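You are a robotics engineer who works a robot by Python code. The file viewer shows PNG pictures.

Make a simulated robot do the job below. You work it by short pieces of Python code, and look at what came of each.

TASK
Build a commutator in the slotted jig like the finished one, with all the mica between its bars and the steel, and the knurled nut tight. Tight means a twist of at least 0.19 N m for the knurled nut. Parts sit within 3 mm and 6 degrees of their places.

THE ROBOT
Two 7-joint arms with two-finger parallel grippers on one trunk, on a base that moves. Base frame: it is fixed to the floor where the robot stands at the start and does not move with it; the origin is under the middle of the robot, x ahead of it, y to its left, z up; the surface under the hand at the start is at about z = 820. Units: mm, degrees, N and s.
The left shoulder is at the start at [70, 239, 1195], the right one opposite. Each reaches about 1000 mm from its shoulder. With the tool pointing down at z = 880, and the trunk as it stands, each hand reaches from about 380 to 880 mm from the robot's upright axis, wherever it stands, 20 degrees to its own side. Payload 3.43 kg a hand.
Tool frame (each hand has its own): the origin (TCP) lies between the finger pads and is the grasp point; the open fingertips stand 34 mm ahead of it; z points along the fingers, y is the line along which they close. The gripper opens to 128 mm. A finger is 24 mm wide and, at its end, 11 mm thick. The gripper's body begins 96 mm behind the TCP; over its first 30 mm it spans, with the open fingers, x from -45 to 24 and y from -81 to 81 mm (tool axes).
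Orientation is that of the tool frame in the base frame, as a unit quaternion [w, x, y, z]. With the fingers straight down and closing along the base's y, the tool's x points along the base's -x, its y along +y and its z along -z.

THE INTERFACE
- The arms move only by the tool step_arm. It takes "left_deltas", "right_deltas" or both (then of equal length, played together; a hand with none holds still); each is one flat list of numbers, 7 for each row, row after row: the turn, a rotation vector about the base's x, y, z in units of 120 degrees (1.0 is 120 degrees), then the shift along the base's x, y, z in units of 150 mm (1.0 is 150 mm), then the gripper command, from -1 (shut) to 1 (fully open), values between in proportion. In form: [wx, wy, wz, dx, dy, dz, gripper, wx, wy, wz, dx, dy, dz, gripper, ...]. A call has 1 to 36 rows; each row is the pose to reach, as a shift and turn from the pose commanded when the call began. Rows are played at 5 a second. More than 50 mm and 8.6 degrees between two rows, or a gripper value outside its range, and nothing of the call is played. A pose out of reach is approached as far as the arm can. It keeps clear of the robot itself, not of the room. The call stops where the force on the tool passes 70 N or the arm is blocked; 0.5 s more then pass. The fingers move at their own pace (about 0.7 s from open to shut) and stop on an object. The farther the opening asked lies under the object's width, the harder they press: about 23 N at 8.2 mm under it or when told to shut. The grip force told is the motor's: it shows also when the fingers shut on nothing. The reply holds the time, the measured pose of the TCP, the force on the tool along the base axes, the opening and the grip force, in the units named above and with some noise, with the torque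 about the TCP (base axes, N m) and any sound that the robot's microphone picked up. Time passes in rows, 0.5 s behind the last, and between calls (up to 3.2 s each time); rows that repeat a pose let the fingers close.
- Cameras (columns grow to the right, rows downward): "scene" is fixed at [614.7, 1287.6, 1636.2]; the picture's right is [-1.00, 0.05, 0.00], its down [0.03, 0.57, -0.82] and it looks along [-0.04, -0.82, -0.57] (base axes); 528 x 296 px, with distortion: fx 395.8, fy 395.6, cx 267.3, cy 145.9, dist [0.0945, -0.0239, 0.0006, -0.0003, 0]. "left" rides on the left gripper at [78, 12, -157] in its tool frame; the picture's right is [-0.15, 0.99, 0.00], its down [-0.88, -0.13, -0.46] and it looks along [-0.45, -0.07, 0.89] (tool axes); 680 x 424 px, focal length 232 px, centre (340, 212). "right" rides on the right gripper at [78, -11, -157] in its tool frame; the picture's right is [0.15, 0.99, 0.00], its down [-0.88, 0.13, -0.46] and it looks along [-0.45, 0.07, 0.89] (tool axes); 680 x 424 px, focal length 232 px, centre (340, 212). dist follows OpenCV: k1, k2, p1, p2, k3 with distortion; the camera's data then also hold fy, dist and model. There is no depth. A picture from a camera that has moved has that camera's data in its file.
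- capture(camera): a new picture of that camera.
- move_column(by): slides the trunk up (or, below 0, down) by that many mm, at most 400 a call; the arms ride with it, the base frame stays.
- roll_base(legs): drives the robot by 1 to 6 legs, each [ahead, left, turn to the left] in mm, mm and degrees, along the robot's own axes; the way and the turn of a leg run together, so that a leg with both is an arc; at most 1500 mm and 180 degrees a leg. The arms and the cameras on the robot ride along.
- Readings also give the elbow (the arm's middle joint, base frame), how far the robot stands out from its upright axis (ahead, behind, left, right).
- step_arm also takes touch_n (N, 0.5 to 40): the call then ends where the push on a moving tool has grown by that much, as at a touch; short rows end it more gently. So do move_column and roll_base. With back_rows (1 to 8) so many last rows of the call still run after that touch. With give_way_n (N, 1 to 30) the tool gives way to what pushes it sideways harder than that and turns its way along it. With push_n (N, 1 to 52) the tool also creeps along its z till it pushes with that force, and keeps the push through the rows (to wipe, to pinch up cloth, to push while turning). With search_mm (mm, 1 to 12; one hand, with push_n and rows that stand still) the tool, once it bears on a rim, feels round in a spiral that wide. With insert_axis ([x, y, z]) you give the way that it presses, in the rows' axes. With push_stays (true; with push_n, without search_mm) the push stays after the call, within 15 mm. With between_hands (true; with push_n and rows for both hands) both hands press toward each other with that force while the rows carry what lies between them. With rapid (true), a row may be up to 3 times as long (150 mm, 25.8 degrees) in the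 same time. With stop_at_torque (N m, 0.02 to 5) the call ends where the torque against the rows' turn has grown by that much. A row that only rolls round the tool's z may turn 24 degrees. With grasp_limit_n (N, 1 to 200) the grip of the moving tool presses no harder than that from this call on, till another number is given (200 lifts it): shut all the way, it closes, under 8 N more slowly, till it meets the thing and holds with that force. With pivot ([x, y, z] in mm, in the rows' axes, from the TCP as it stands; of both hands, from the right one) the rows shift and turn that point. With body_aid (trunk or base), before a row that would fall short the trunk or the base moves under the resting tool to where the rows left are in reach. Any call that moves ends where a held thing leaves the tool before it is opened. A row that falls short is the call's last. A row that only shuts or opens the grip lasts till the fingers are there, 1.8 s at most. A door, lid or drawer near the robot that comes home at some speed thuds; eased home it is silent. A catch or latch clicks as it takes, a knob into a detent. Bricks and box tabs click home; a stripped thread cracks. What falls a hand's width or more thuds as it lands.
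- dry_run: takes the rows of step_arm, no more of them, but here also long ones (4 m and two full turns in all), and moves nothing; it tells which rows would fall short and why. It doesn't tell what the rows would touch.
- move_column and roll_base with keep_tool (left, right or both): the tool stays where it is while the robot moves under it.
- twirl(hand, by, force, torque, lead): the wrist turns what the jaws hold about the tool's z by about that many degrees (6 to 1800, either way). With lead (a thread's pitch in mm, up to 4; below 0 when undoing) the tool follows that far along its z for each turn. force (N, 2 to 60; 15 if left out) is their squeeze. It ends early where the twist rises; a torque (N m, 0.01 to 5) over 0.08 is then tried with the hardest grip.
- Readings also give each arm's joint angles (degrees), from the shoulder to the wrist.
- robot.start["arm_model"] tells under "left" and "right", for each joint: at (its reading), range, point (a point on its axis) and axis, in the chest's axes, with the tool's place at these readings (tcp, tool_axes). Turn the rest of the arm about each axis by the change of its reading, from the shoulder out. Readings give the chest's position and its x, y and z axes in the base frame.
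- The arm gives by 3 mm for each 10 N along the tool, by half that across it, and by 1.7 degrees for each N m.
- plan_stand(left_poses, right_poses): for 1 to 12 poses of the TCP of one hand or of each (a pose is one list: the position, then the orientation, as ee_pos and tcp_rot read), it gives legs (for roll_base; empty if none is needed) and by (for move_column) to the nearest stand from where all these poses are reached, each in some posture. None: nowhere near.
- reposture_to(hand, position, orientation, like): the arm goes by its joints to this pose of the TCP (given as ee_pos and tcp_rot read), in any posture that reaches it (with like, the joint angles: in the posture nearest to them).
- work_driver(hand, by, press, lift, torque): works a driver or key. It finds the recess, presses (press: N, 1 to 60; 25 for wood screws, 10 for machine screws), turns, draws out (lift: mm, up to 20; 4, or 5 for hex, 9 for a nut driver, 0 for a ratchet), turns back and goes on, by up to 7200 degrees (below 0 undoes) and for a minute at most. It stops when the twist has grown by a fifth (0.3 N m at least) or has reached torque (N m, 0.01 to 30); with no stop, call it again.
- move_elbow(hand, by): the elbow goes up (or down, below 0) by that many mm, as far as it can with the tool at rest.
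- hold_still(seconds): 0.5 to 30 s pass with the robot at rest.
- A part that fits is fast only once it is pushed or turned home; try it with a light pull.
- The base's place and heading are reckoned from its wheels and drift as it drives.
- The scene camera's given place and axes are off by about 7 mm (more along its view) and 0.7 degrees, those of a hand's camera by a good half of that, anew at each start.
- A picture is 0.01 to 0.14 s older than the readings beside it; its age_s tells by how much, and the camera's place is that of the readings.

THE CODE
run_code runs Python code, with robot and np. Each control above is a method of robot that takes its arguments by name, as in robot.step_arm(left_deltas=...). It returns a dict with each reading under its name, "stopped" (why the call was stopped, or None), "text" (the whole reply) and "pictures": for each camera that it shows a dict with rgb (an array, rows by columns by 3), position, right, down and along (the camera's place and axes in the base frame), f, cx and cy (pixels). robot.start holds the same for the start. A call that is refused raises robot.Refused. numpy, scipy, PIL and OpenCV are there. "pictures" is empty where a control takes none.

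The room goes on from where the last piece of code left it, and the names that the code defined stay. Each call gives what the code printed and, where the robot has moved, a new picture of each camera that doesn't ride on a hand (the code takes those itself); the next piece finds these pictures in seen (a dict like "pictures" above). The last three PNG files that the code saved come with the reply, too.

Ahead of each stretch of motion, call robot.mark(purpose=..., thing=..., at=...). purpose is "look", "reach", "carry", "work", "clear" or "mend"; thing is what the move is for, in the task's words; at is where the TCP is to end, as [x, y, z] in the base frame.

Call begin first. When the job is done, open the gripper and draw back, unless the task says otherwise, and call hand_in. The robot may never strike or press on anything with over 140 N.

Request:
begin()

```text
The code runs in /workdir/runs/start0.
time: 0.0
left_ee_pos: [375.0, 494.9, 1077.3]
left_tcp_rot: [-0.001, 0.001, 1.0, 0.001]
left_force: [0.1, -0.4, 0.6]
left_torque: [0.04, -0.02, -0.02]
left_width: 127.7
left_finger_force: 0.1
left_joint angles: [0.5, 90.4, 21.2, 126.6, 103.5, -107.0, 38.8]
left_elbow: [99.9, 666.0, 1208.9]
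right_ee_pos: [674.5, 56.4, 1090.1]
right_tcp_rot: [-0.002, 0.0, 1.0, -0.001]
right_force: [-0.4, 0.0, -0.3]
right_torque: [0.01, 0.0, -0.01]
right_width: 127.9
right_finger_force: 0.1
right_joint angles: [98.5, 2.9, -82.3, 65.6, -85.6, 100.7, -116.2]
right_elbow: [494.8, -230.4, 1263.3]
trunk travel left (down, up): [-675.0, 265.0]
robot x, y, heading: [-0.7, 0.3, -0.0]
stands out: [726.0, 299.0, 744.0, 305.0]
chest position: [3.4, 2.1, 1194.7]
chest axes: [[1.0, 0.0, -0.0035], [0.0, 1.0, -0.0022], [0.0035, 0.0022, 1.0]]
at 0 s; pictures: scene
```

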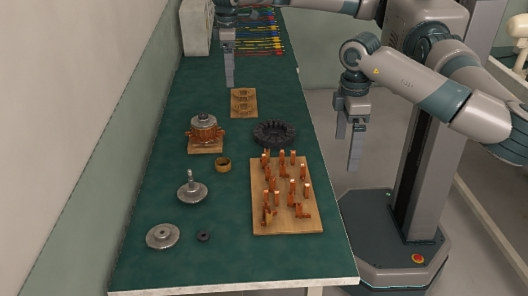

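```python
from PIL import Image
import cv2, json
print(robot.start.keys())
print(robot.start['text'])
print(robot.start['arm_model'])
def save(p,name,s=1):
    im=Image.fromarray(p['rgb'] if isinstance(p,dict) else p)
    if s!=1: im=im.resize((int(im.width*s),int(im.height*s)),Image.LANCZOS)
    im.save(name)
P={}
for c in ['scene','left','right']:
    r=robot.capture(camera=c)
    P[c]=r['pictures'][c]
    print(c,{k:v for k,v in P[c].items() if k!='rgb'})
save(P['scene'],'s.png',3);save(P['left'],'l.png',2);save(P['right'],'r.png',2)
```

```text
dict_keys(['stopped', 'text', 'time', 'left_ee_pos', 'left_tcp_rot', 'left_force', 'left_torque', 'left_width', 'left_finger_force', 'left_joint angles', 'left_elbow', 'right_ee_pos', 'right_tcp_rot', 'right_force', 'right_torque', 'right_width', 'right_finger_force', 'right_joint angles', 'right_elbow', 'trunk travel left (down, up)', 'robot x, y, heading', 'stands out', 'chest position', 'chest axes', 'pictures', 'arm_model'])
time: 0.0
left_ee_pos: [375.0, 494.9, 1077.3]
left_tcp_rot: [-0.001, 0.001, 1.0, 0.001]
left_force: [0.1, -0.4, 0.6]
left_torque: [0.04, -0.02, -0.02]
left_width: 127.7
left_finger_force: 0.1
left_joint angles: [0.5, 90.4, 21.2, 126.6, 103.5, -107.0, 38.8]
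left_elbow: [99.9, 666.0, 1208.9]
right_ee_pos: [674.5, 56.4, 1090.1]
right_tcp_rot: [-0.002, 0.0, 1.0, -0.001]
right_force: [-0.4, 0.0, -0.3]
right_torque: [0.01, 0.0, -0.01]
right_width: 127.9
right_finger_force: 0.1
right_joint angles: [98.5, 2.9, -82.3, 65.6, -85.6, 100.7, -116.2]
right_elbow: [494.8, -230.4, 1263.3]
trunk travel left (down, up): [-675.0, 265.0]
robot x, y, heading: [-0.7, 0.3, -0.0]
stands out: [726.0, 299.0, 744.0, 305.0]
chest position: [3.4, 2.1, 1194.7]
chest axes: [[1.0, 0.0, -0.0035], [0.0, 1.0, -0.0022], [0.0035, 0.0022, 1.0]]
{'left': {'at': [0.51, 90.4, 21.24, 126.62, 103.53, -106.99, 38.75], 'range': [[-66.0, 170.0], [-23.0, 147.0], [-147.0, 147.0], [2.0, 144.0], [-164.0, 164.0], [-115.0, 115.0], [-172.0, 172.0]], 'point': [[65.8, 160.6, 1.0], [65.8, 236.8, 1.1], [65.7, 365.3, 2.3], [96.0, 665.1, 17.3], [194.2, 626.6, 56.5], [364.6, 489.5, 123.9], [365.0, 489.7, 68.9]], 'axis': [[0.0, -1.0, -0.0022], [0.9999, 0.0, 0.0124], [0.0001, -1.0, -0.0092], [0.3738, 0.0086, -0.9275], [-0.7445, 0.5992, -0.2945], [-0.6253, -0.7803, -0.0071], [-0.0062, -0.0041, 1.0]], 'slides': [False, False, False, False, False, False, False], 'tcp': [366.1, 490.4, -112.1], 'tool_axes': [[-1.0, -0.0008, -0.0062], [-0.0008, 1.0, 0.0041], [0.0062, 0.0041, -1.0]]}, 'right': {'at': [98.5, 2.85, -82.33, 65.61, -85.6, 100.72, -116.24], 'range': [[-66.0, 170.0], [-23.0, 147.0], [-147.0, 147.0], [2.0, 144.0], [-164.0, 164.0], [-115.0, 115.0], [-172.0, 172.0]], 'point': [[65.8, -165.9, 0.2], [65.8, -242.1, 0.1], [192.6, -248.5, 19.5], [489.6, -231.3, 69.4], [565.3, -151.2, 92.6], [664.6, 50.3, 136.4], [664.9, 50.5, 81.4]], 'axis': [[0.0, -1.0, -0.0022], [0.1514, 0.0022, -0.9885], [0.9872, -0.0501, 0.1511], [-0.1566, -0.1355, 0.9783], [0.4337, 0.8805, 0.1914], [-0.8968, 0.4425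, -0.0038], [0.0059, 0.0033, -1.0]], 'slides': [False, False, False, False, False, False, False], 'tcp': [666.0, 51.1, -99.6], 'tool_axes': [[-1.0, 0.0004, -0.0059], [0.0004, 1.0, 0.0033], [0.0059, 0.0033, -1.0]]}}
scene {'position': array([ 614.7, 1287.6, 1636.2]), 'right': array([-0.9989,  0.0462,  0.    ]), 'down': array([ 0.0262,  0.5654, -0.8244]), 'along': array([-0.0381, -0.8235, -0.566 ]), 'f': 395.8, 'cx': 267.3, 'cy': 145.9, 'fy': 395.6, 'dist': array([ 0.0945, -0.0239,  0.0006, -0.0003,  0.    ]), 'model': 'radial', 'age_s': 0.076}
left {'position': array([ 297.8,  506.6, 1234.9]), 'right': array([ 0.1457,  0.9893, -0.0012]), 'down': array([ 0.8808, -0.1291,  0.4555]), 'along': array([ 0.4505, -0.0675, -0.8902]), 'f': 232.3, 'cx': 340.0, 'cy': 212.0, 'age_s': 0.082}
right {'position': array([ 596.3,   44.7, 1245.1]), 'right': array([-0.1467,  0.9892, -0.001 ]), 'down': array([0.881 , 0.1311, 0.4546]), 'along': array([ 0.4498,  0.0659, -0.8907]), 'f': 232.3, 'cx': 340.0, 'cy': 212.0, 'age_s': 0.094}
at 0 s; pictures: s.png, l.png, r.png
```

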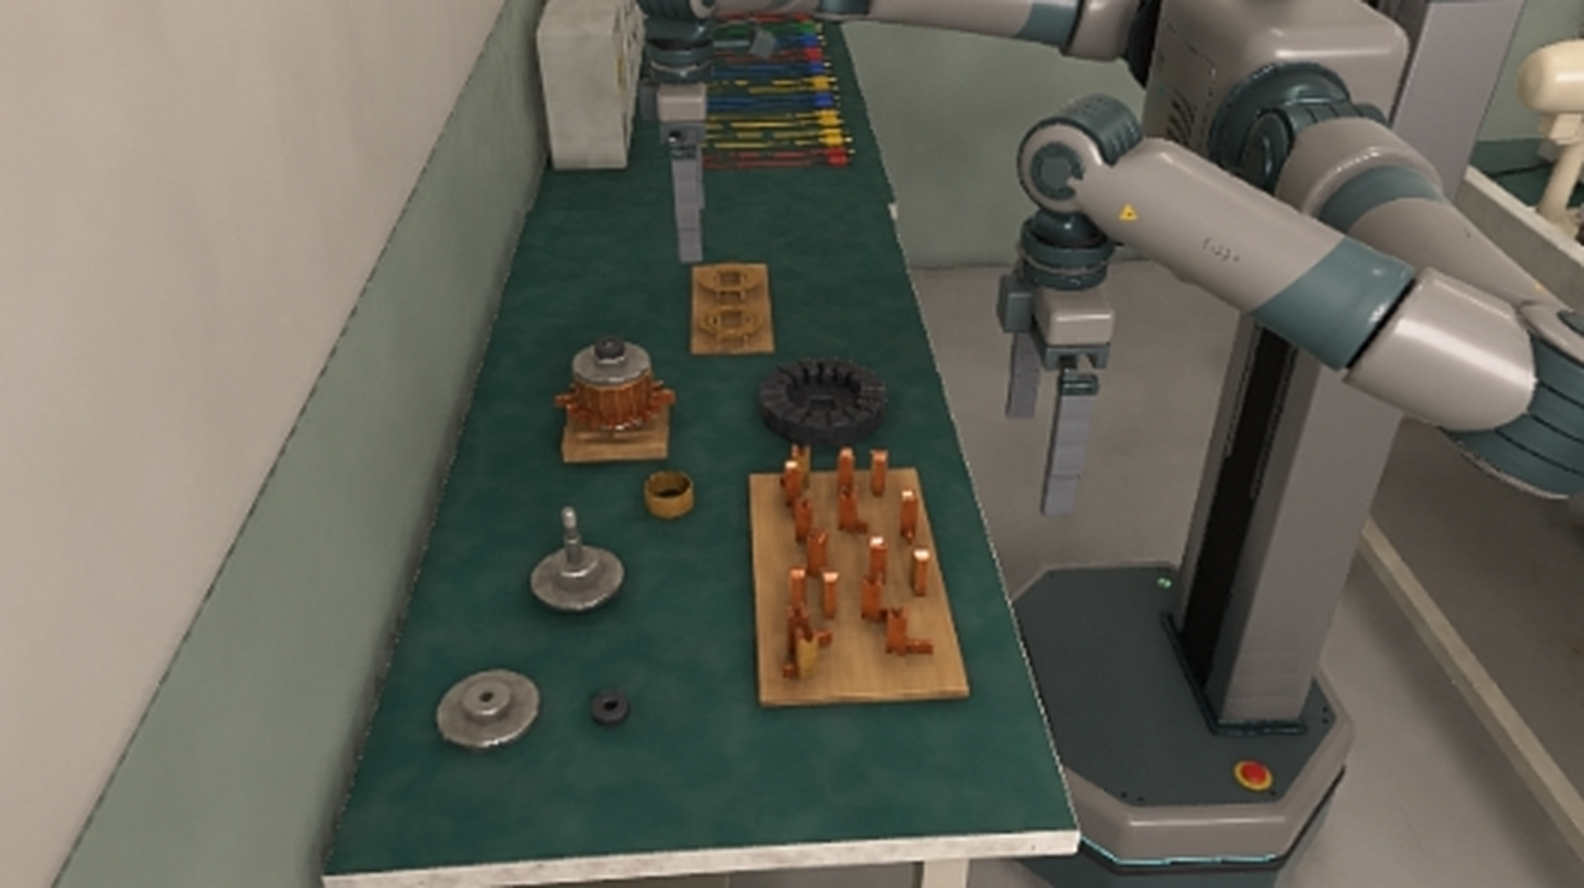

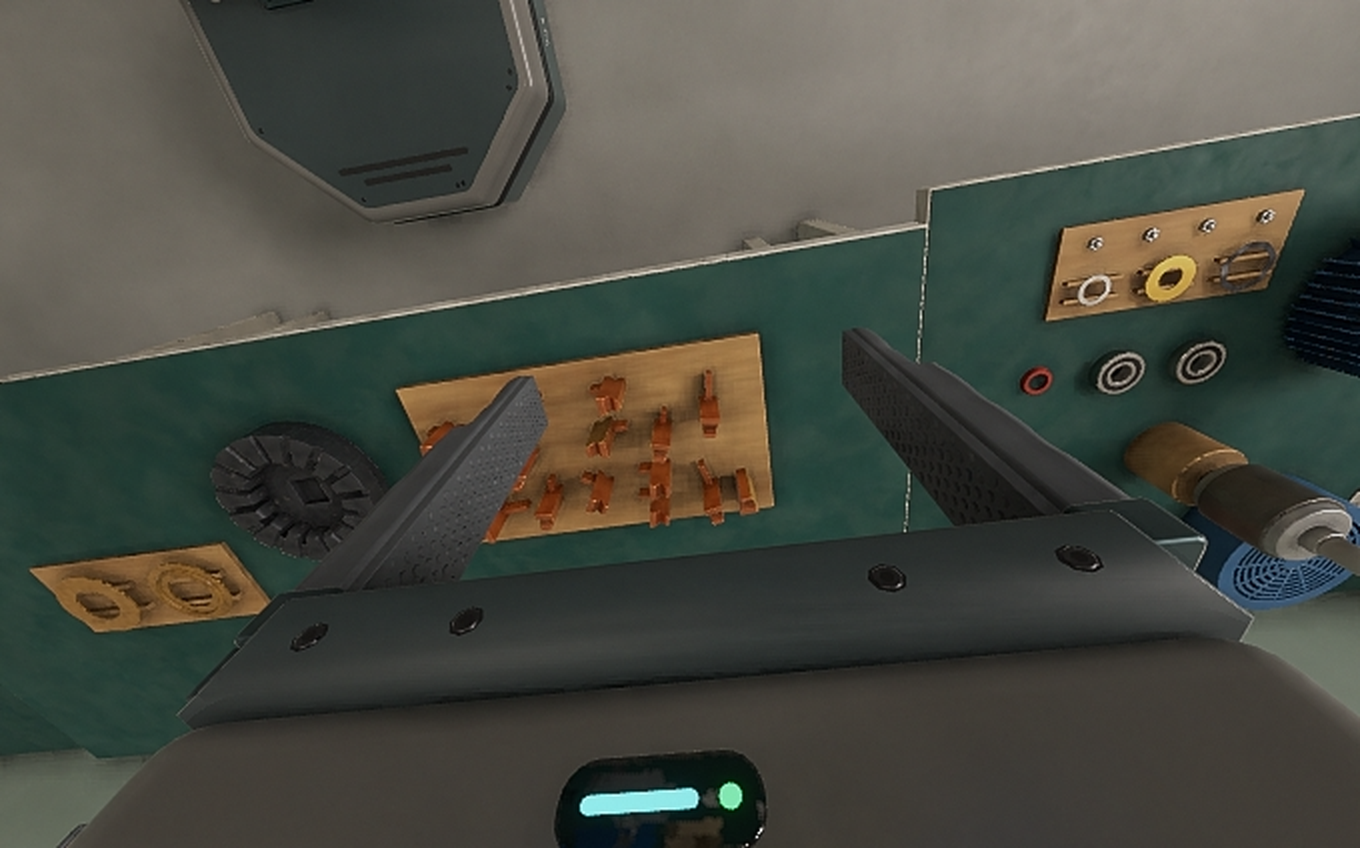

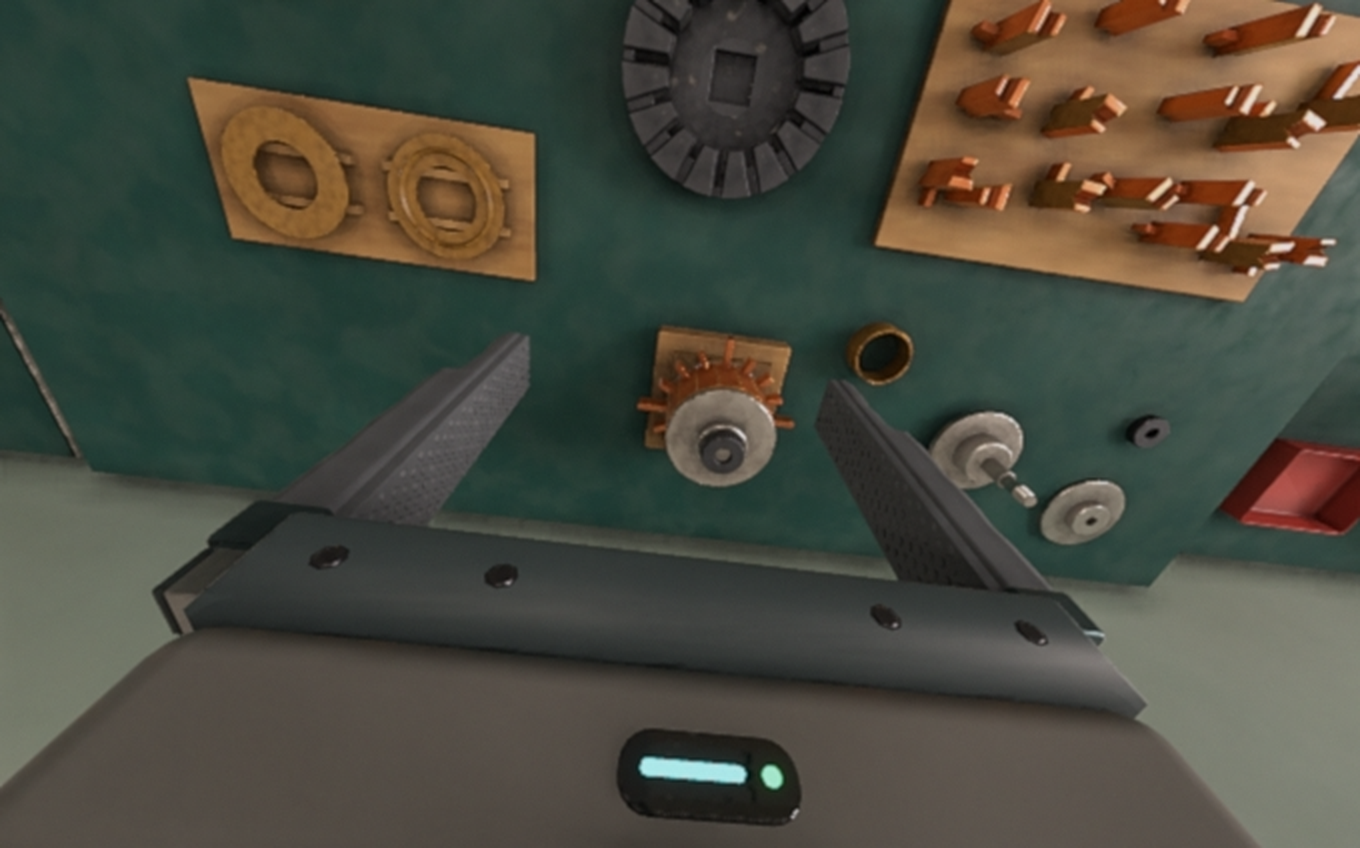

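```python
def cap(c,n=1):
    ps=[robot.capture(camera=c)['pictures'][c] for i in range(n)]
    p=dict(ps[-1]); p['rgb']=np.clip(np.mean([q['rgb'].astype(float) for q in ps],0)+.5,0,255).astype(np.uint8)
    for k in ['position','right','down','along']: p[k]=np.mean([q[k] for q in ps],0)
    return p
def crop(p,box,s,name,gamma=1.0):
    a=p['rgb'] if isinstance(p,dict) else p
    x0,y0,x1,y1=box
    a=a[y0:y1,x0:x1]
    a=(255*(a/255.)**gamma).astype(np.uint8)
    im=Image.fromarray(a).resize((int(a.shape[1]*s),int(a.shape[0]*s)),Image.BICUBIC)
    if name: im.save(name)
    return im
S0=cap('scene',12);L0=cap('left',8);R0=cap('right',8)
crop(S0,(170,80,310,180),10,'a.png',.8)
crop(S0,(130,140,340,260),7,'b.png',.8)
crop(R0,(300,140,600,290),5,'c.png',.8)
```

```text
at 0 s; pictures: a.png, b.png, c.png
```

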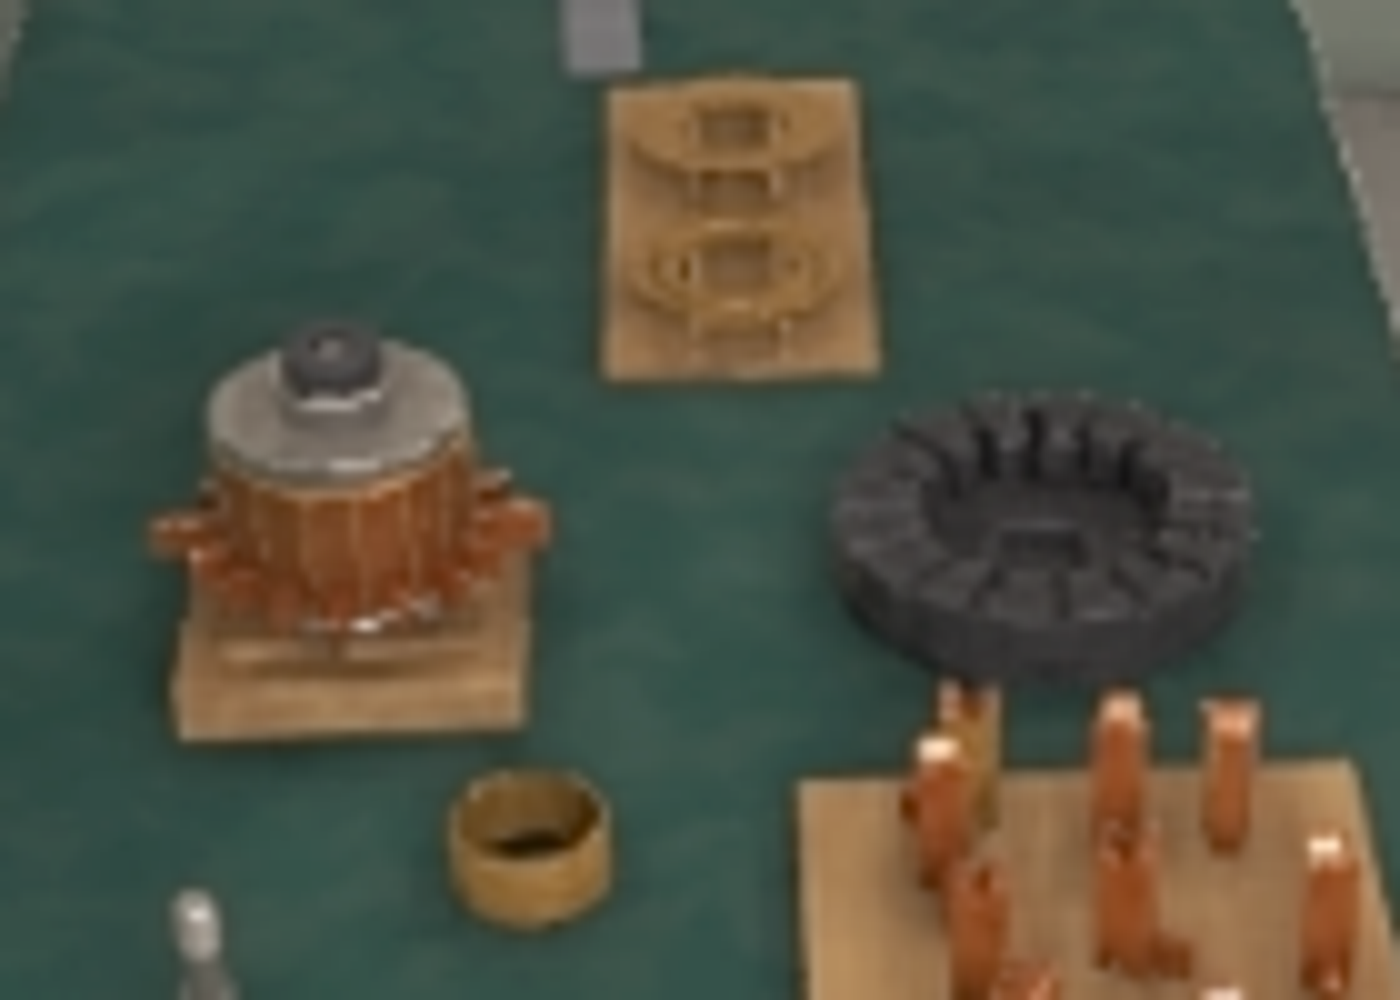

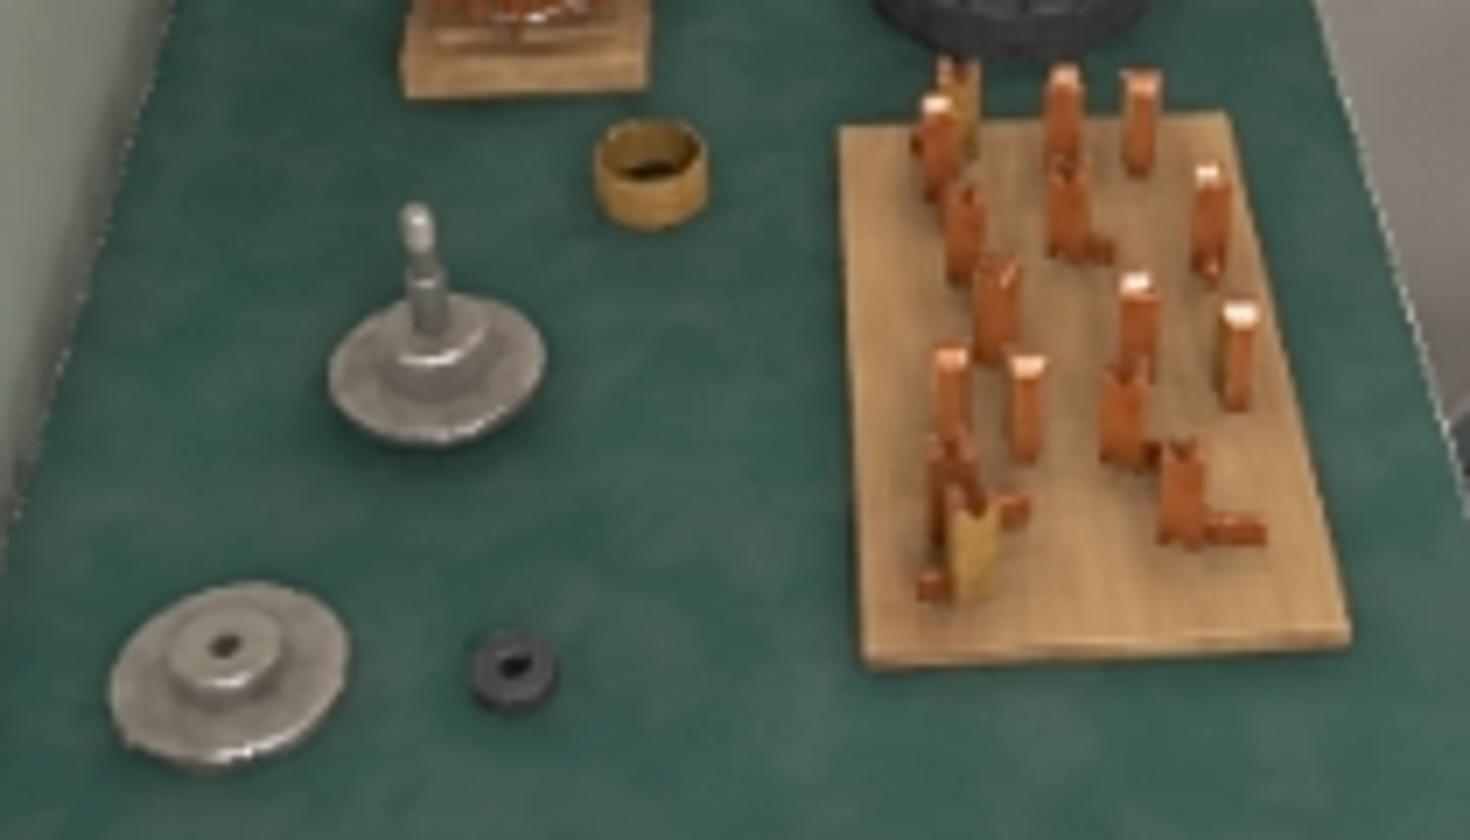

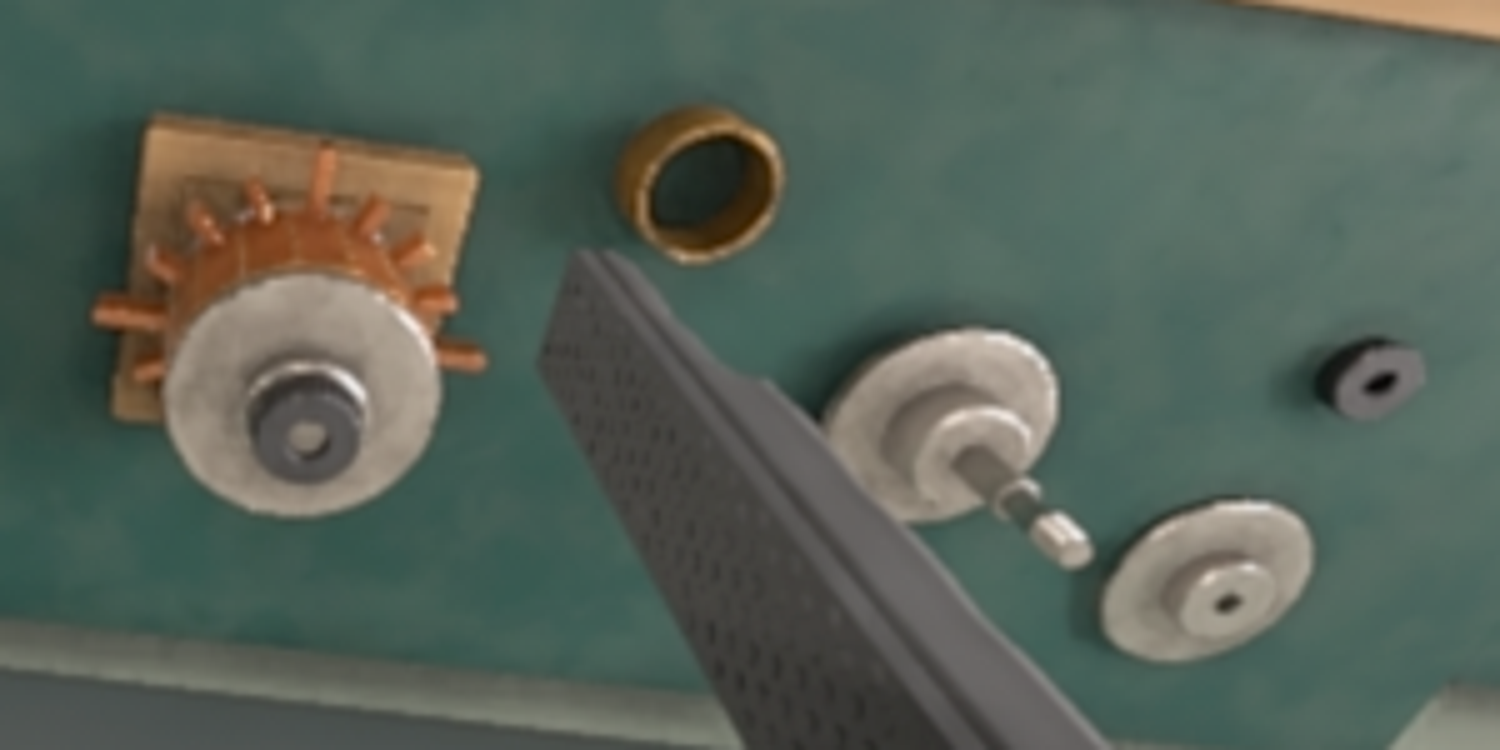

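```python
crop(R0,(430,0,680,160),6,'a.png',.8)
crop(R0,(90,0,440,150),4.5,'b.png',.7)
crop(L0,(190,160,400,280),7,'c.png',.8)
```

```text
at 0 s; pictures: a.png, b.png, c.png
```

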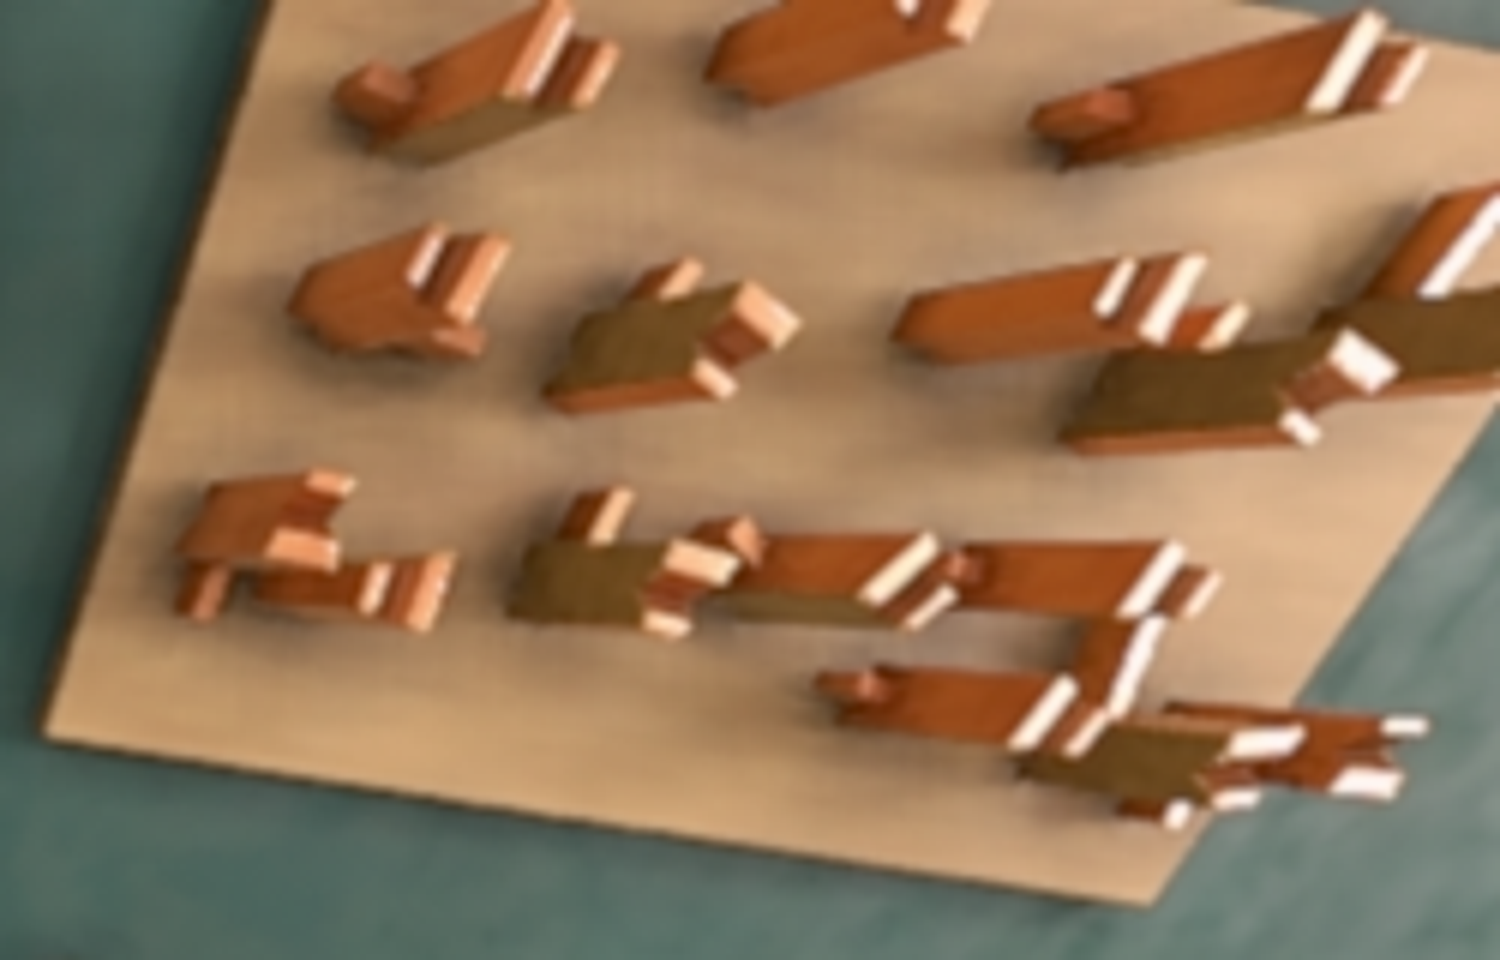

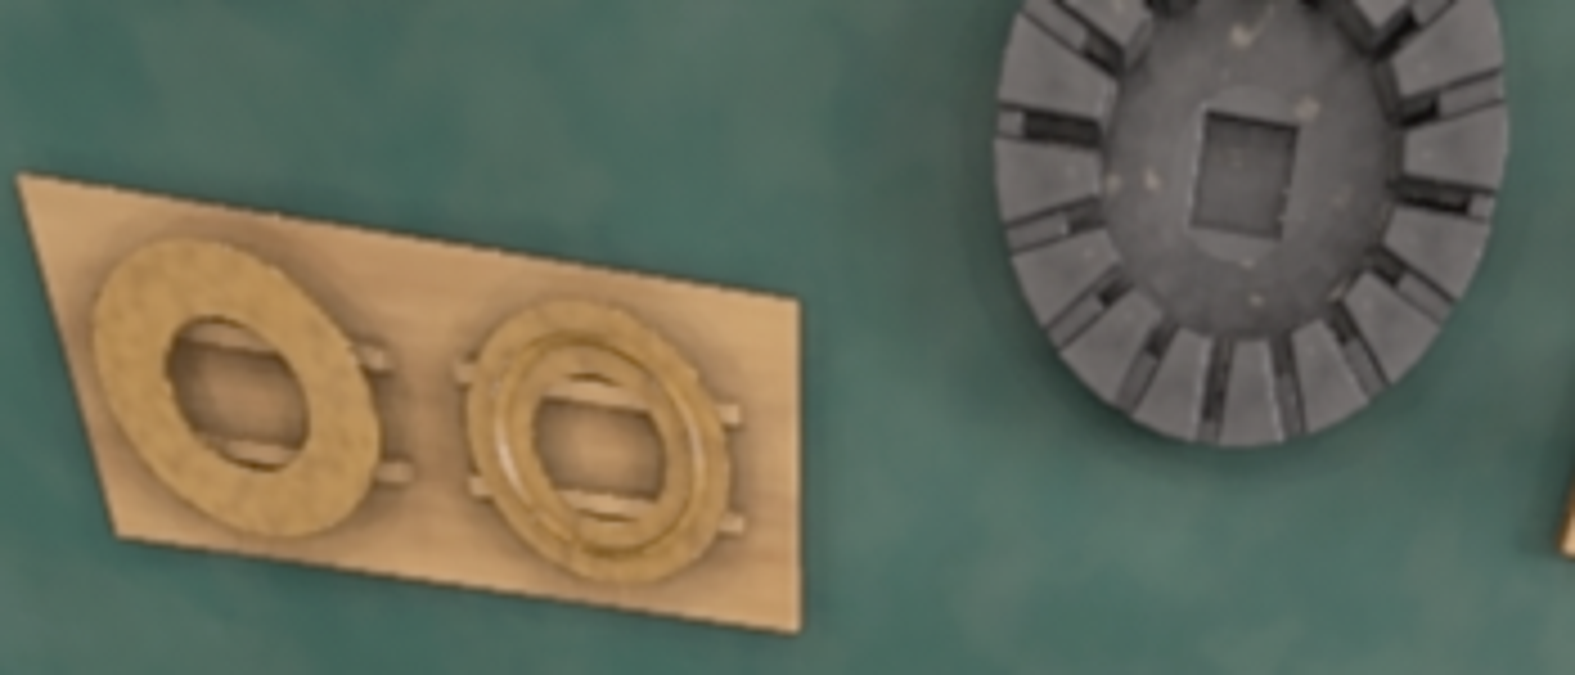

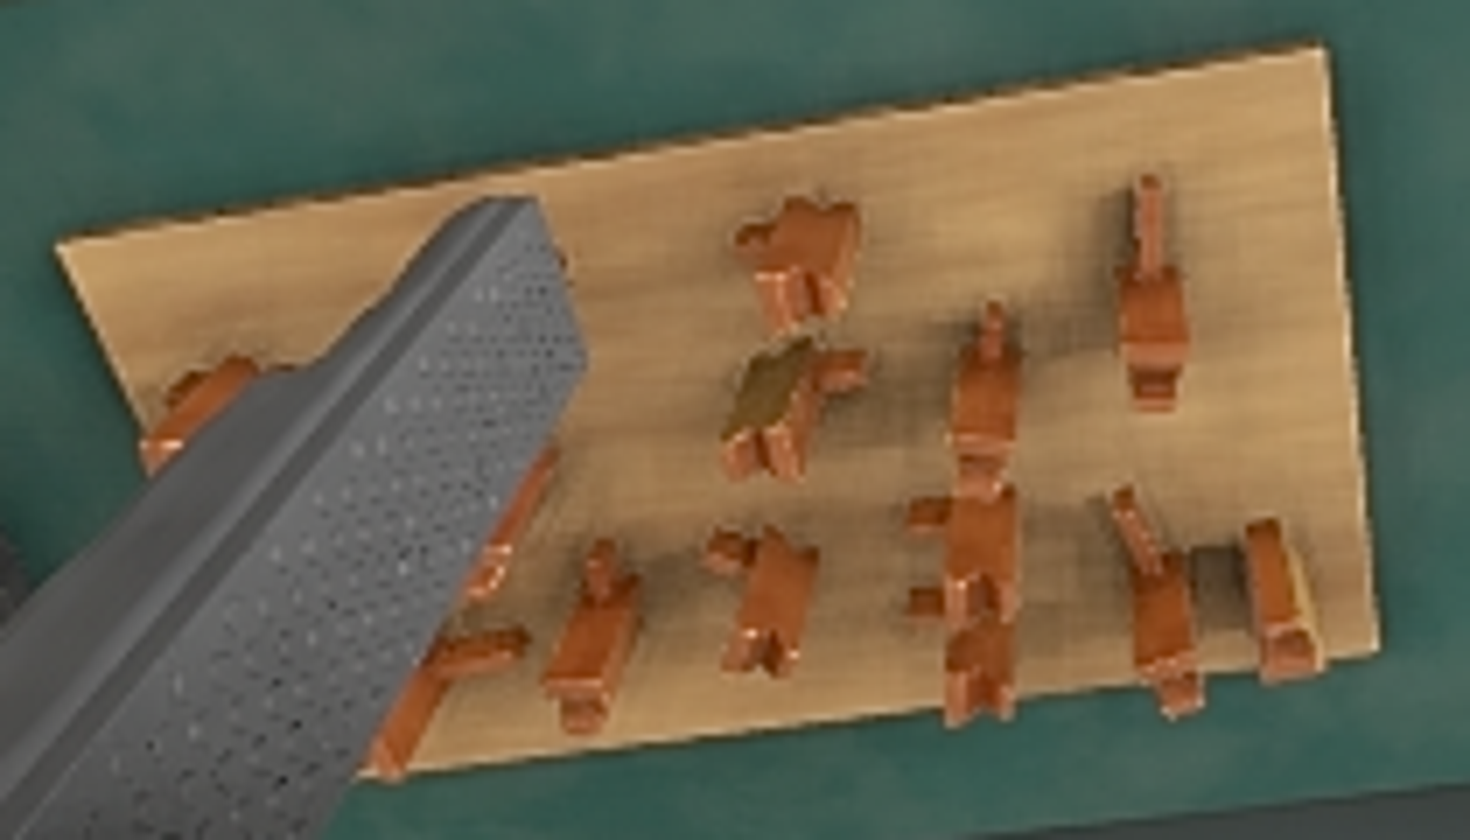

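```python
from scipy.spatial.transform import Rotation as Rot
from scipy.optimize import least_squares
np.set_printoptions(precision=2,suppress=True,linewidth=160)
def camR(p):
    M=np.array([p['right'],p['down'],p['along']],float)
    u,s,vt=np.linalg.svd(M); return u@vt
def proj(p,X):
    X=np.atleast_2d(np.array(X,float)); c=(X-p['position'])@camR(p).T
    x=c[:,0]/c[:,2];y=c[:,1]/c[:,2]
    if 'dist' in p:
        k1,k2,p1,p2,k3=p['dist'];r2=x*x+y*y;d=1+k1*r2+k2*r2**2+k3*r2**3
        x,y=x*d+2*p1*x*y+p2*(r2+2*x*x),y*d+p1*(r2+2*y*y)+2*p2*x*y
    return np.c_[p['f']*x+p['cx'],p.get('fy',p['f'])*y+p['cy']]
def ray(p,uv):
    u,v=uv
    if 'dist' in p:
        K=np.array([[p['f'],0,p['cx']],[0,p['fy'],p['cy']],[0,0,1]])
        x,y=cv2.undistortPoints(np.array([[[u,v]]],float),K,np.array(p['dist']))[0,0]
    else: x,y=(u-p['cx'])/p['f'],(v-p['cy'])/p['f']
    d=camR(p).T@np.array([x,y,1.]); return d/np.linalg.norm(d)
def onz(p,uv,z):
    d=ray(p,uv); return p['position']+d*(z-p['position'][2])/d[2]
def tri(obs):
    A=np.zeros((3,3));b=np.zeros(3)
    for p,uv in obs:
        d=ray(p,uv);M=np.eye(3)-np.outer(d,d);A+=M;b+=M@p['position']
    X=np.linalg.solve(A,b)
    return X,[np.round(proj(p,X)[0]-uv,1) for p,uv in obs]
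# board corners
print('board far-right',tri([(S0,(130+838/7,140+128/7)),(R0,(430+45/6,738/6))]))
print('board far-left',tri([(S0,(130+865/7,140+655/7)),(R0,(430+1155/6,905/6)),(L0,(190+1378/7,160+650/7))]))
print('board near-left',tri([(S0,(130+1350/7,140+625/7)),(L0,(190+1325/7,160+48/7))]))
print('board near-right',tri([(S0,(130+1228/7,140+113/7)),(L0,(190+57/7,160+245/7))]))
print('ringboard',tri([(S0,(170+605/10,80+372/10)),(R0,(90+800/4.5,632/4.5))]))
print('ringboard',tri([(S0,(170+882/10,80+368/10)),(R0,(90+800/4.5,300/4.5))]))
print('ringboard',tri([(S0,(170+858/10,80+80/10)),(R0,(90+18/4.5,173/4.5))]))
print('stud top',tri([(S0,(130+415/7,140+213/7)),(R0,(300+1075/5,140+553/5))]))
print('cap hole',tri([(S0,(130+226/7,140+646/7)),(R0,(300+1227/5,140+603/5))]))
print('nut hole',tri([(S0,(130+515/7,140+664/7)),(R0,(300+1380/5,140+381/5))]))
print('sleeve top',tri([(S0,(130+651/7,140+152/7)),(R0,(300+708/5,140+194/5))]))
print('model top',tri([(S0,(170+332/10,80+345/10)),(R0,(300+308/5,140+437/5))]))
print('ring1',tri([(S0,(170+735/10,80+268/10)),(R0,(90+598/4.5,445/4.5)),(L0,(190/2,587/2))]))
print('ring2',tri([(S0,(170+735/10,80+125/10)),(R0,(90+235/4.5,392/4.5)),(L0,(97/2,603/2))]))
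print('jig sq',tri([(S0,(170+1040/10,80+550/10)),(R0,(90+1245/4.5,176/4.5)),(L0,(311/2,492/2))]))
```

```text
board far-right (array([619.79, 206.8 , 844.22]), [array([1.3, 0. ]), array([-0.9,  2.9])])
board far-left (array([613.08, 550.82, 837.66]), [array([1.5, 3.1]), array([4.3, 1.3]), array([-4.3,  2.1])])
board near-left (array([424.9 , 551.8 , 852.19]), [array([3.1, 1.5]), array([-1.8,  5. ])])
board near-right (array([430.48, 219.16, 846.9 ]), [array([1.9, 2.2]), array([-2.9,  4.5])])
ringboard (array([690.2 , -65.59, 845.74]), [array([1.7, 0.4]), array([-0.6,  4.2])])
ringboard (array([582.75, -64.76, 847.41]), [array([ 1.3, -0.1]), array([0.1, 4.2])])
ringboard (array([ 585.94, -292.49,  860.73]), [array([ 1.4, -0.1]), array([1.8, 5.6])])
stud top (array([792.89, 372.4 , 925.61]), [array([1.8, 0.7]), array([-1. ,  3.2])])
cap hole (array([854.29, 531.69, 845.67]), [array([1.6, 0.6]), array([-0.6,  1.9])])
nut hole (array([746.2 , 539.36, 838.57]), [array([1.5, 0.3]), array([-0.9,  1.9])])
sleeve top (array([706.93, 239.9 , 856.43]), [array([1.5, 0.3]), array([-0.9,  2.7])])
model top (array([772.49, 100.71, 953.36]), [array([2., 1.]), array([-1.4,  4.9])])
ring1 (array([ 636.88, -138.29,  839.76]), [array([2.3, 2.8]), array([-0.9,  4. ]), array([-4.3,  4.1])])
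ring2 (array([ 638.25, -255.61,  845.64]), [array([1.9, 2.6]), array([-0.4,  4.4]), array([-5.1,  3.6])])
jig sq (array([527.23,  72.87, 839.02]), [array([1.8, 2.2]), array([0.2, 4. ]), array([-4.8,  3.2])])
at 0 s; pictures: none, as the robot has not moved
```

```python
print('edge',[onz(L0,(u/2,v/2),820) for u,v in [(0,381),(400,315),(920,226)]])
print('base front', [onz(L0,(u/2,v/2),z) for u,v,z in [(372,222,200),(500,207,200),(372,222,100),(500,207,100)]])
print('scene edge',[onz(S0,(u/3,v/3),820) for u,v in [(1078,830),(900,220),(325,878),(530,210)]])
def qdown(yaw):
    # fingers down, turned by yaw (deg) about base z from the start attitude
    R=Rot.from_euler('z',yaw,degrees=True)*Rot.from_quat([0,1,0,0])
    q=R.as_quat(); return [q[3],q[0],q[1],q[2]]
LP=[[793,372,890]+qdown(0),[854,532,865]+qdown(0),[746,539,860]+qdown(0),[527,73,900]+qdown(0),[527,73,1050]+qdown(0),[527,73,900]+qdown(90),[527,73,900]+qdown(-90),[470,230,900]+qdown(0),[470,500,900]+qdown(0)]
RP=[[637,-138,870]+qdown(0),[638,-255,870]+qdown(0),[527,73,900]+qdown(0),[527,73,1030]+qdown(0)]
r=robot.plan_stand(left_poses=LP,right_poses=RP);print(r)
crop(L0,(0,0,480,220),3,'a.png',.7)
```

```text
edge [array([ 367.24, -163.76,  820.  ]), array([362.78, 242.84, 820.  ]), array([355.31, 697.27, 820.  ])]
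base front [array([ 270.16, -128.34,  200.  ]), array([281.52, 140.1 , 200.  ]), array([ 267.49, -189.69,  100.  ]), array([279.95, 104.68, 100.  ])]
scene edge [array([361.83, 672.62, 820.  ]), array([ 368.77, -526.58,  820.  ]), array([957.1 , 685.73, 820.  ]), array([ 981.48, -591.34,  820.  ])]
{'stopped': None, 'text': 'legs: [[150.0, 150.0, 0.0]]\nby: 100.0', 'legs': [[150.0, 150.0, 0.0]], 'by': 100.0, 'pictures': {}}
at 0 s; pictures: scene, a.png
```

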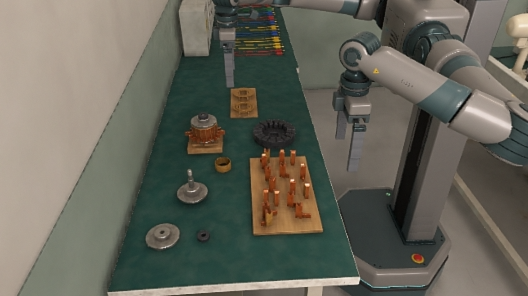

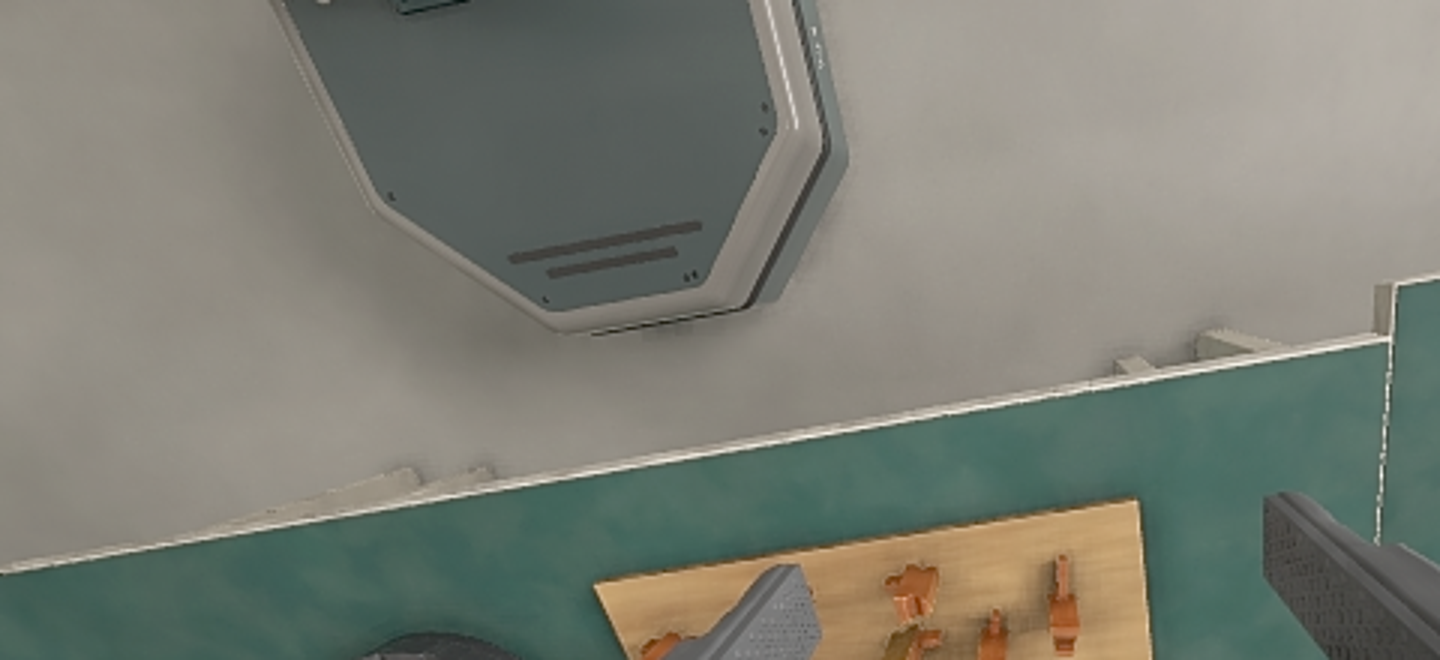

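```python
AM=robot.start['arm_model']
def fk(h,q,full=False):
    m=AM[h];R=np.eye(3);t=np.zeros(3);pts=[];axs=[]
    for i in range(7):
        a=np.array(m['axis'][i]);a=a/np.linalg.norm(a);p=np.array(m['point'][i])
        pts.append(R@p+t);axs.append(R@a)
        Ri=Rot.from_rotvec(a*np.radians(q[i]-m['at'][i])).as_matrix()
        t=R@(p-Ri@p)+t;R=R@Ri
    X=R@np.array(m['tcp'])+t;Rt=R@np.array(m['tool_axes']).T
    return (X,Rt,np.array(pts),np.array(axs)) if full else (X,Rt)
def Rdown(yaw): return (Rot.from_euler('z',yaw,degrees=True)*Rot.from_quat([0,1,0,0])).as_matrix()
def ik(h,X,R,q0,it=100):
    q=np.array(q0,float);rg=np.array(AM[h]['range']);mid=rg.mean(1);hw=(rg[:,1]-rg[:,0])/2
    for k in range(it):
        x,r,p,a=fk(h,q,True)
        e=np.r_[(X-x)/300,Rot.from_matrix(R@r.T).as_rotvec()]
        J=np.r_[np.cross(a,x-p).T/300,a.T]
        Jp=J.T@np.linalg.inv(J@J.T+1e-3*np.eye(6))
        g=-((q-mid)/hw)**5*0.1
        dq=Jp@e+(np.eye(7)-np.linalg.pinv(J)@J)@g
        dq*=min(1,.3/np.abs(dq).max())
        q=np.clip(q+np.degrees(dq),rg[:,0]+1,rg[:,1]-1)
    return q,np.linalg.norm(e[:3])*300,np.degrees(np.linalg.norm(e[3:]))
qL=np.array(robot.start['left_joint angles']);qR=np.array(robot.start['right_joint angles'])
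for base in [(0,0,1195),(40,150,1195),(40,150,1295),(0,250,1295)]:
    print('base',base)
    for nm,X,y in [('hub',[793,372,900],0),('cap',[854,532,865],0),('jig',[527,73,900],0),('jig hi',[527,73,1030],0),('bar1',[460,230,910],0),('bar2',[460,500,910],0),('bar3',[590,500,910],0),('ring',[637,-138,870],0),('ring2',[637,-255,870],0)]:
        q,e1,e2=ik('left',np.array(X)-np.array(base)-[3,2,0],Rdown(y),qL)
        print(nm,q.round(0),round(e1,1),round(e2,1))
```

```text
base (0, 0, 1195)
hub [-65. 146.  40.  52. 130. -65.  11.] 172.6 15.0
cap [-65. 146.  41.  22. 138. -74. -15.] 361.5 29.6
jig [-65. 146.  55. 114.  97. -56.  86.] 111.7 15.0
jig hi [-64. 146.  67. 112. 109. -71.  80.] 63.9 9.9
bar1 [-59. 142.  39. 129.  91. -51.  80.] 0.0 0.0
bar2 [-36. 115.  11. 115.  98. -57.  33.] 0.0 0.0
bar3 [-56. 128.  25.  91. 114. -55.  20.] 0.0 0.0
ring [-65. 146.  60.  94. 102. -56.  87.] 364.4 37.6
ring2 [-65. 146.  64.  92. 101. -56.  96.] 471.6 47.1
base (40, 150, 1195)
hub [-65. 146.  47.  70. 120. -61.  34.] 165.5 15.9
cap [-65. 146.  39.  46. 134. -64.   7.] 229.0 19.3
jig [-65. 146.  63. 116.  94. -58. 105.] 235.9 30.5
jig hi [-65. 146.  74. 112. 108. -70.  98.] 189.7 26.2
bar1 [-65. 146.  56. 132.  88. -58. 105.] 78.7 13.5
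bar2 [-46. 127.  21. 133.  88. -51.  66.] 0.0 0.0
bar3 [-56. 135.  31. 110. 104. -52.  48.] 0.0 0.0
ring [-65. 146.  65.  97.  98. -56. 105.] 485.2 49.7
ring2 [-65. 146.  68.  96.  96. -56. 114.] 597.6 59.2
base (40, 150, 1295)
hub [-65. 146.  41.  71. 121. -50.  35.] 235.7 21.3
cap [-65. 146.  34.  49. 137. -53.   6.] 306.7 24.6
jig [-65. 146.  55. 117.  81. -51. 114.] 296.2 35.4
jig hi [-65. 146.  65. 115.  98. -60. 103.] 221.8 29.2
bar1 [-65. 146.  47. 131.  72. -51. 115.] 153.2 20.9
bar2 [-62. 133.  18. 129.  72. -40.  78.] 0.0 0.0
bar3 [-65. 141.  25. 106.  99. -39.  52.] 17.5 1.6
ring [-65. 146.  60. 100.  87. -50. 113.] 533.5 53.3
ring2 [-65. 146.  63.  99.  85. -51. 123.] 641.3 62.5
base (0, 250, 1295)
hub [-65. 146.  46.  67. 120. -52.  41.] 324.6 29.0
cap [-65. 146.  39.  48. 134. -54.  14.] 361.8 29.7
jig [-65. 146.  59. 110.  85. -51. 114.] 393.7 43.6
jig hi [-65. 146.  67. 107. 100. -61. 104.] 329.3 38.6
bar1 [-65. 146.  53. 122.  79. -51. 114.] 236.3 30.0
bar2 [-65. 146.  29. 125.  77. -41.  88.] 31.0 3.3
bar3 [-65. 146.  35. 102. 101. -42.  59.] 79.3 8.1
ring [-65. 146.  62.  94.  89. -50. 115.] 639.9 60.8
ring2 [-65. 146.  64.  94.  86. -51. 126.] 749.1 69.7
at 0 s; pictures: none, as the robot has not moved
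```

```python
qg=np.array([90,40,-70,90,100,-100,0.])
for base in [(0,0,1195),(40,150,1195),(40,150,1295),(0,250,1295),(60,200,1245)]:
    print('base',base)
    for nm,X,y in [('hub',[793,372,900],0),('cap',[854,532,865],0),('jig',[527,73,900],0),('jig hi',[527,73,1030],0),('bar1',[460,230,910],0),('bar2',[460,500,910],0),('bar3',[590,500,910],0),('ring',[637,-138,870],0),('ring2',[637,-255,870],0)]:
        q,e1,e2=ik('left',np.array(X)-np.array(base)-[3,2,0],Rdown(y),qg)
        print(nm,q.round(0),round(e1,1),round(e2,1))
def row(d,rv=(0,0,0),g=1): return list(np.array(rv)/120.)+list(np.array(d)/150.)+[g]
p0=np.array(robot.start['left_ee_pos'])
print(robot.dry_run(left_deltas=row(np.array([740,372,1030])-p0)+row(np.array([527,73,1030])-p0+[0,100,0]))['text'])
```

```text
base (0, 0, 1195)
hub [ 83.  29. -84.  42.  84. -88.  13.] 0.0 0.0
cap [ 81.  29. -79.  21.  79. -84.  -9.] 72.4 1.8
jig [ 89.  27. -98. 111.  86. -82.  85.] 0.0 0.0
jig hi [104.  27. -97. 111. 102. -85.  83.] 0.0 0.0
bar1 [ 87.  51. -96. 129.  84. -85.  79.] 0.0 0.0
bar2 [ 71.  81. -77. 115.  85. -86.  33.] 0.0 0.0
bar3 [ 81.  66. -86.  91.  87. -86.  26.] 0.0 0.0
ring [ 82.  -6. -93.  63.  85. -85.  69.] 0.0 0.0
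ring2 [ 80. -22. -87.  31.  79. -86.  58.] 69.0 5.0
base (40, 150, 1195)
hub [ 85.  26. -90.  63.  87. -86.  37.] 0.0 0.0
cap [ 80.  19. -75.  20.  76. -86.   0.] 0.0 0.0
jig [ 89.   7. -99. 104.  87. -81.  97.] 0.0 0.0
jig hi [104.   7. -96. 104. 103. -83.  95.] 0.0 0.0
bar1 [  91.   28. -100.  130.   84.  -82.  103.] 0.0 0.0
bar2 [ 79.  71. -87. 133.  83. -87.  63.] 0.0 0.0
bar3 [ 84.  59. -91. 110.  86. -86.  51.] 0.0 0.0
ring [ 80. -22. -89.  37.  80. -86.  66.] 85.0 6.3
ring2 [ 84. -22. -81.   3.  77. -80.  33.] 389.1 9.2
base (40, 150, 1295)
hub [ 75.  24. -85.  58.  79. -81.  34.] 0.0 0.0
cap [ 75.  12. -74.   3.  76. -76.  -9.] 18.2 0.5
jig [ 76.   7. -99. 100.  75. -82.  95.] 0.0 0.0
jig hi [ 93.   7. -98. 105.  91. -81.  97.] 0.0 0.0
bar1 [  75.   28. -100.  126.   70.  -84.  100.] 0.0 0.0
bar2 [ 61.  69. -84. 129.  69. -81.  61.] 0.0 0.0
bar3 [ 70.  57. -86. 106.  76. -80.  50.] 0.0 0.0
ring [ 69. -22. -87.  27.  69. -81.  60.] 133.3 9.3
ring2 [ 70. -22. -81.   3.  65. -78.  53.] 399.9 26.4
base (0, 250, 1295)
hub [ 75.   6. -81.  34.  75. -82.  28.] 0.0 0.0
cap [ 74.  14. -83.  25.  80. -76.  11.] 38.4 1.2
jig [ 75.  -7. -96.  78.  76. -83.  86.] 0.0 0.0
jig hi [ 91.  -7. -96.  83.  92. -84.  89.] 0.0 0.0
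bar1 [  77.   14. -100.  111.   74.  -82.   99.] 0.0 0.0
bar2 [ 70.  53. -92. 125.  70. -83.  74.] 0.0 0.0
bar3 [ 74.  44. -90. 101.  77. -81.  58.] 0.0 0.0
ring [ 71. -22. -86.   3.  70. -78.  52.] 267.2 18.0
ring2 [ 70. -22. -90.   3.  71. -79.  60.] 431.8 28.6
base (60, 200, 1245)
hub [ 80.  23. -89.  67.  83. -83.  44.] 0.0 0.0
cap [ 75.  24. -79.  38.  78. -83.  14.] 0.0 0.0
jig [ 83.  -0. -99.  99.  81. -82. 100.] 0.0 0.0
jig hi [ 99.   0. -97. 101.  98. -82. 100.] 0.0 0.0
bar1 [  84.   20. -102.  128.   77.  -83.  109.] 0.0 0.0
bar2 [ 73.  64. -90. 137.  74. -85.  73.] 0.0 0.0
bar3 [ 78.  55. -91. 114.  80. -83.  60.] 0.0 0.0
ring [ 74. -22. -88.  22.  74. -83.  61.] 126.0 8.6
ring2 [ 76. -22. -82.   3.  71. -79.  47.] 448.6 21.4
every row is in reach
at 0 s; pictures: scene
```

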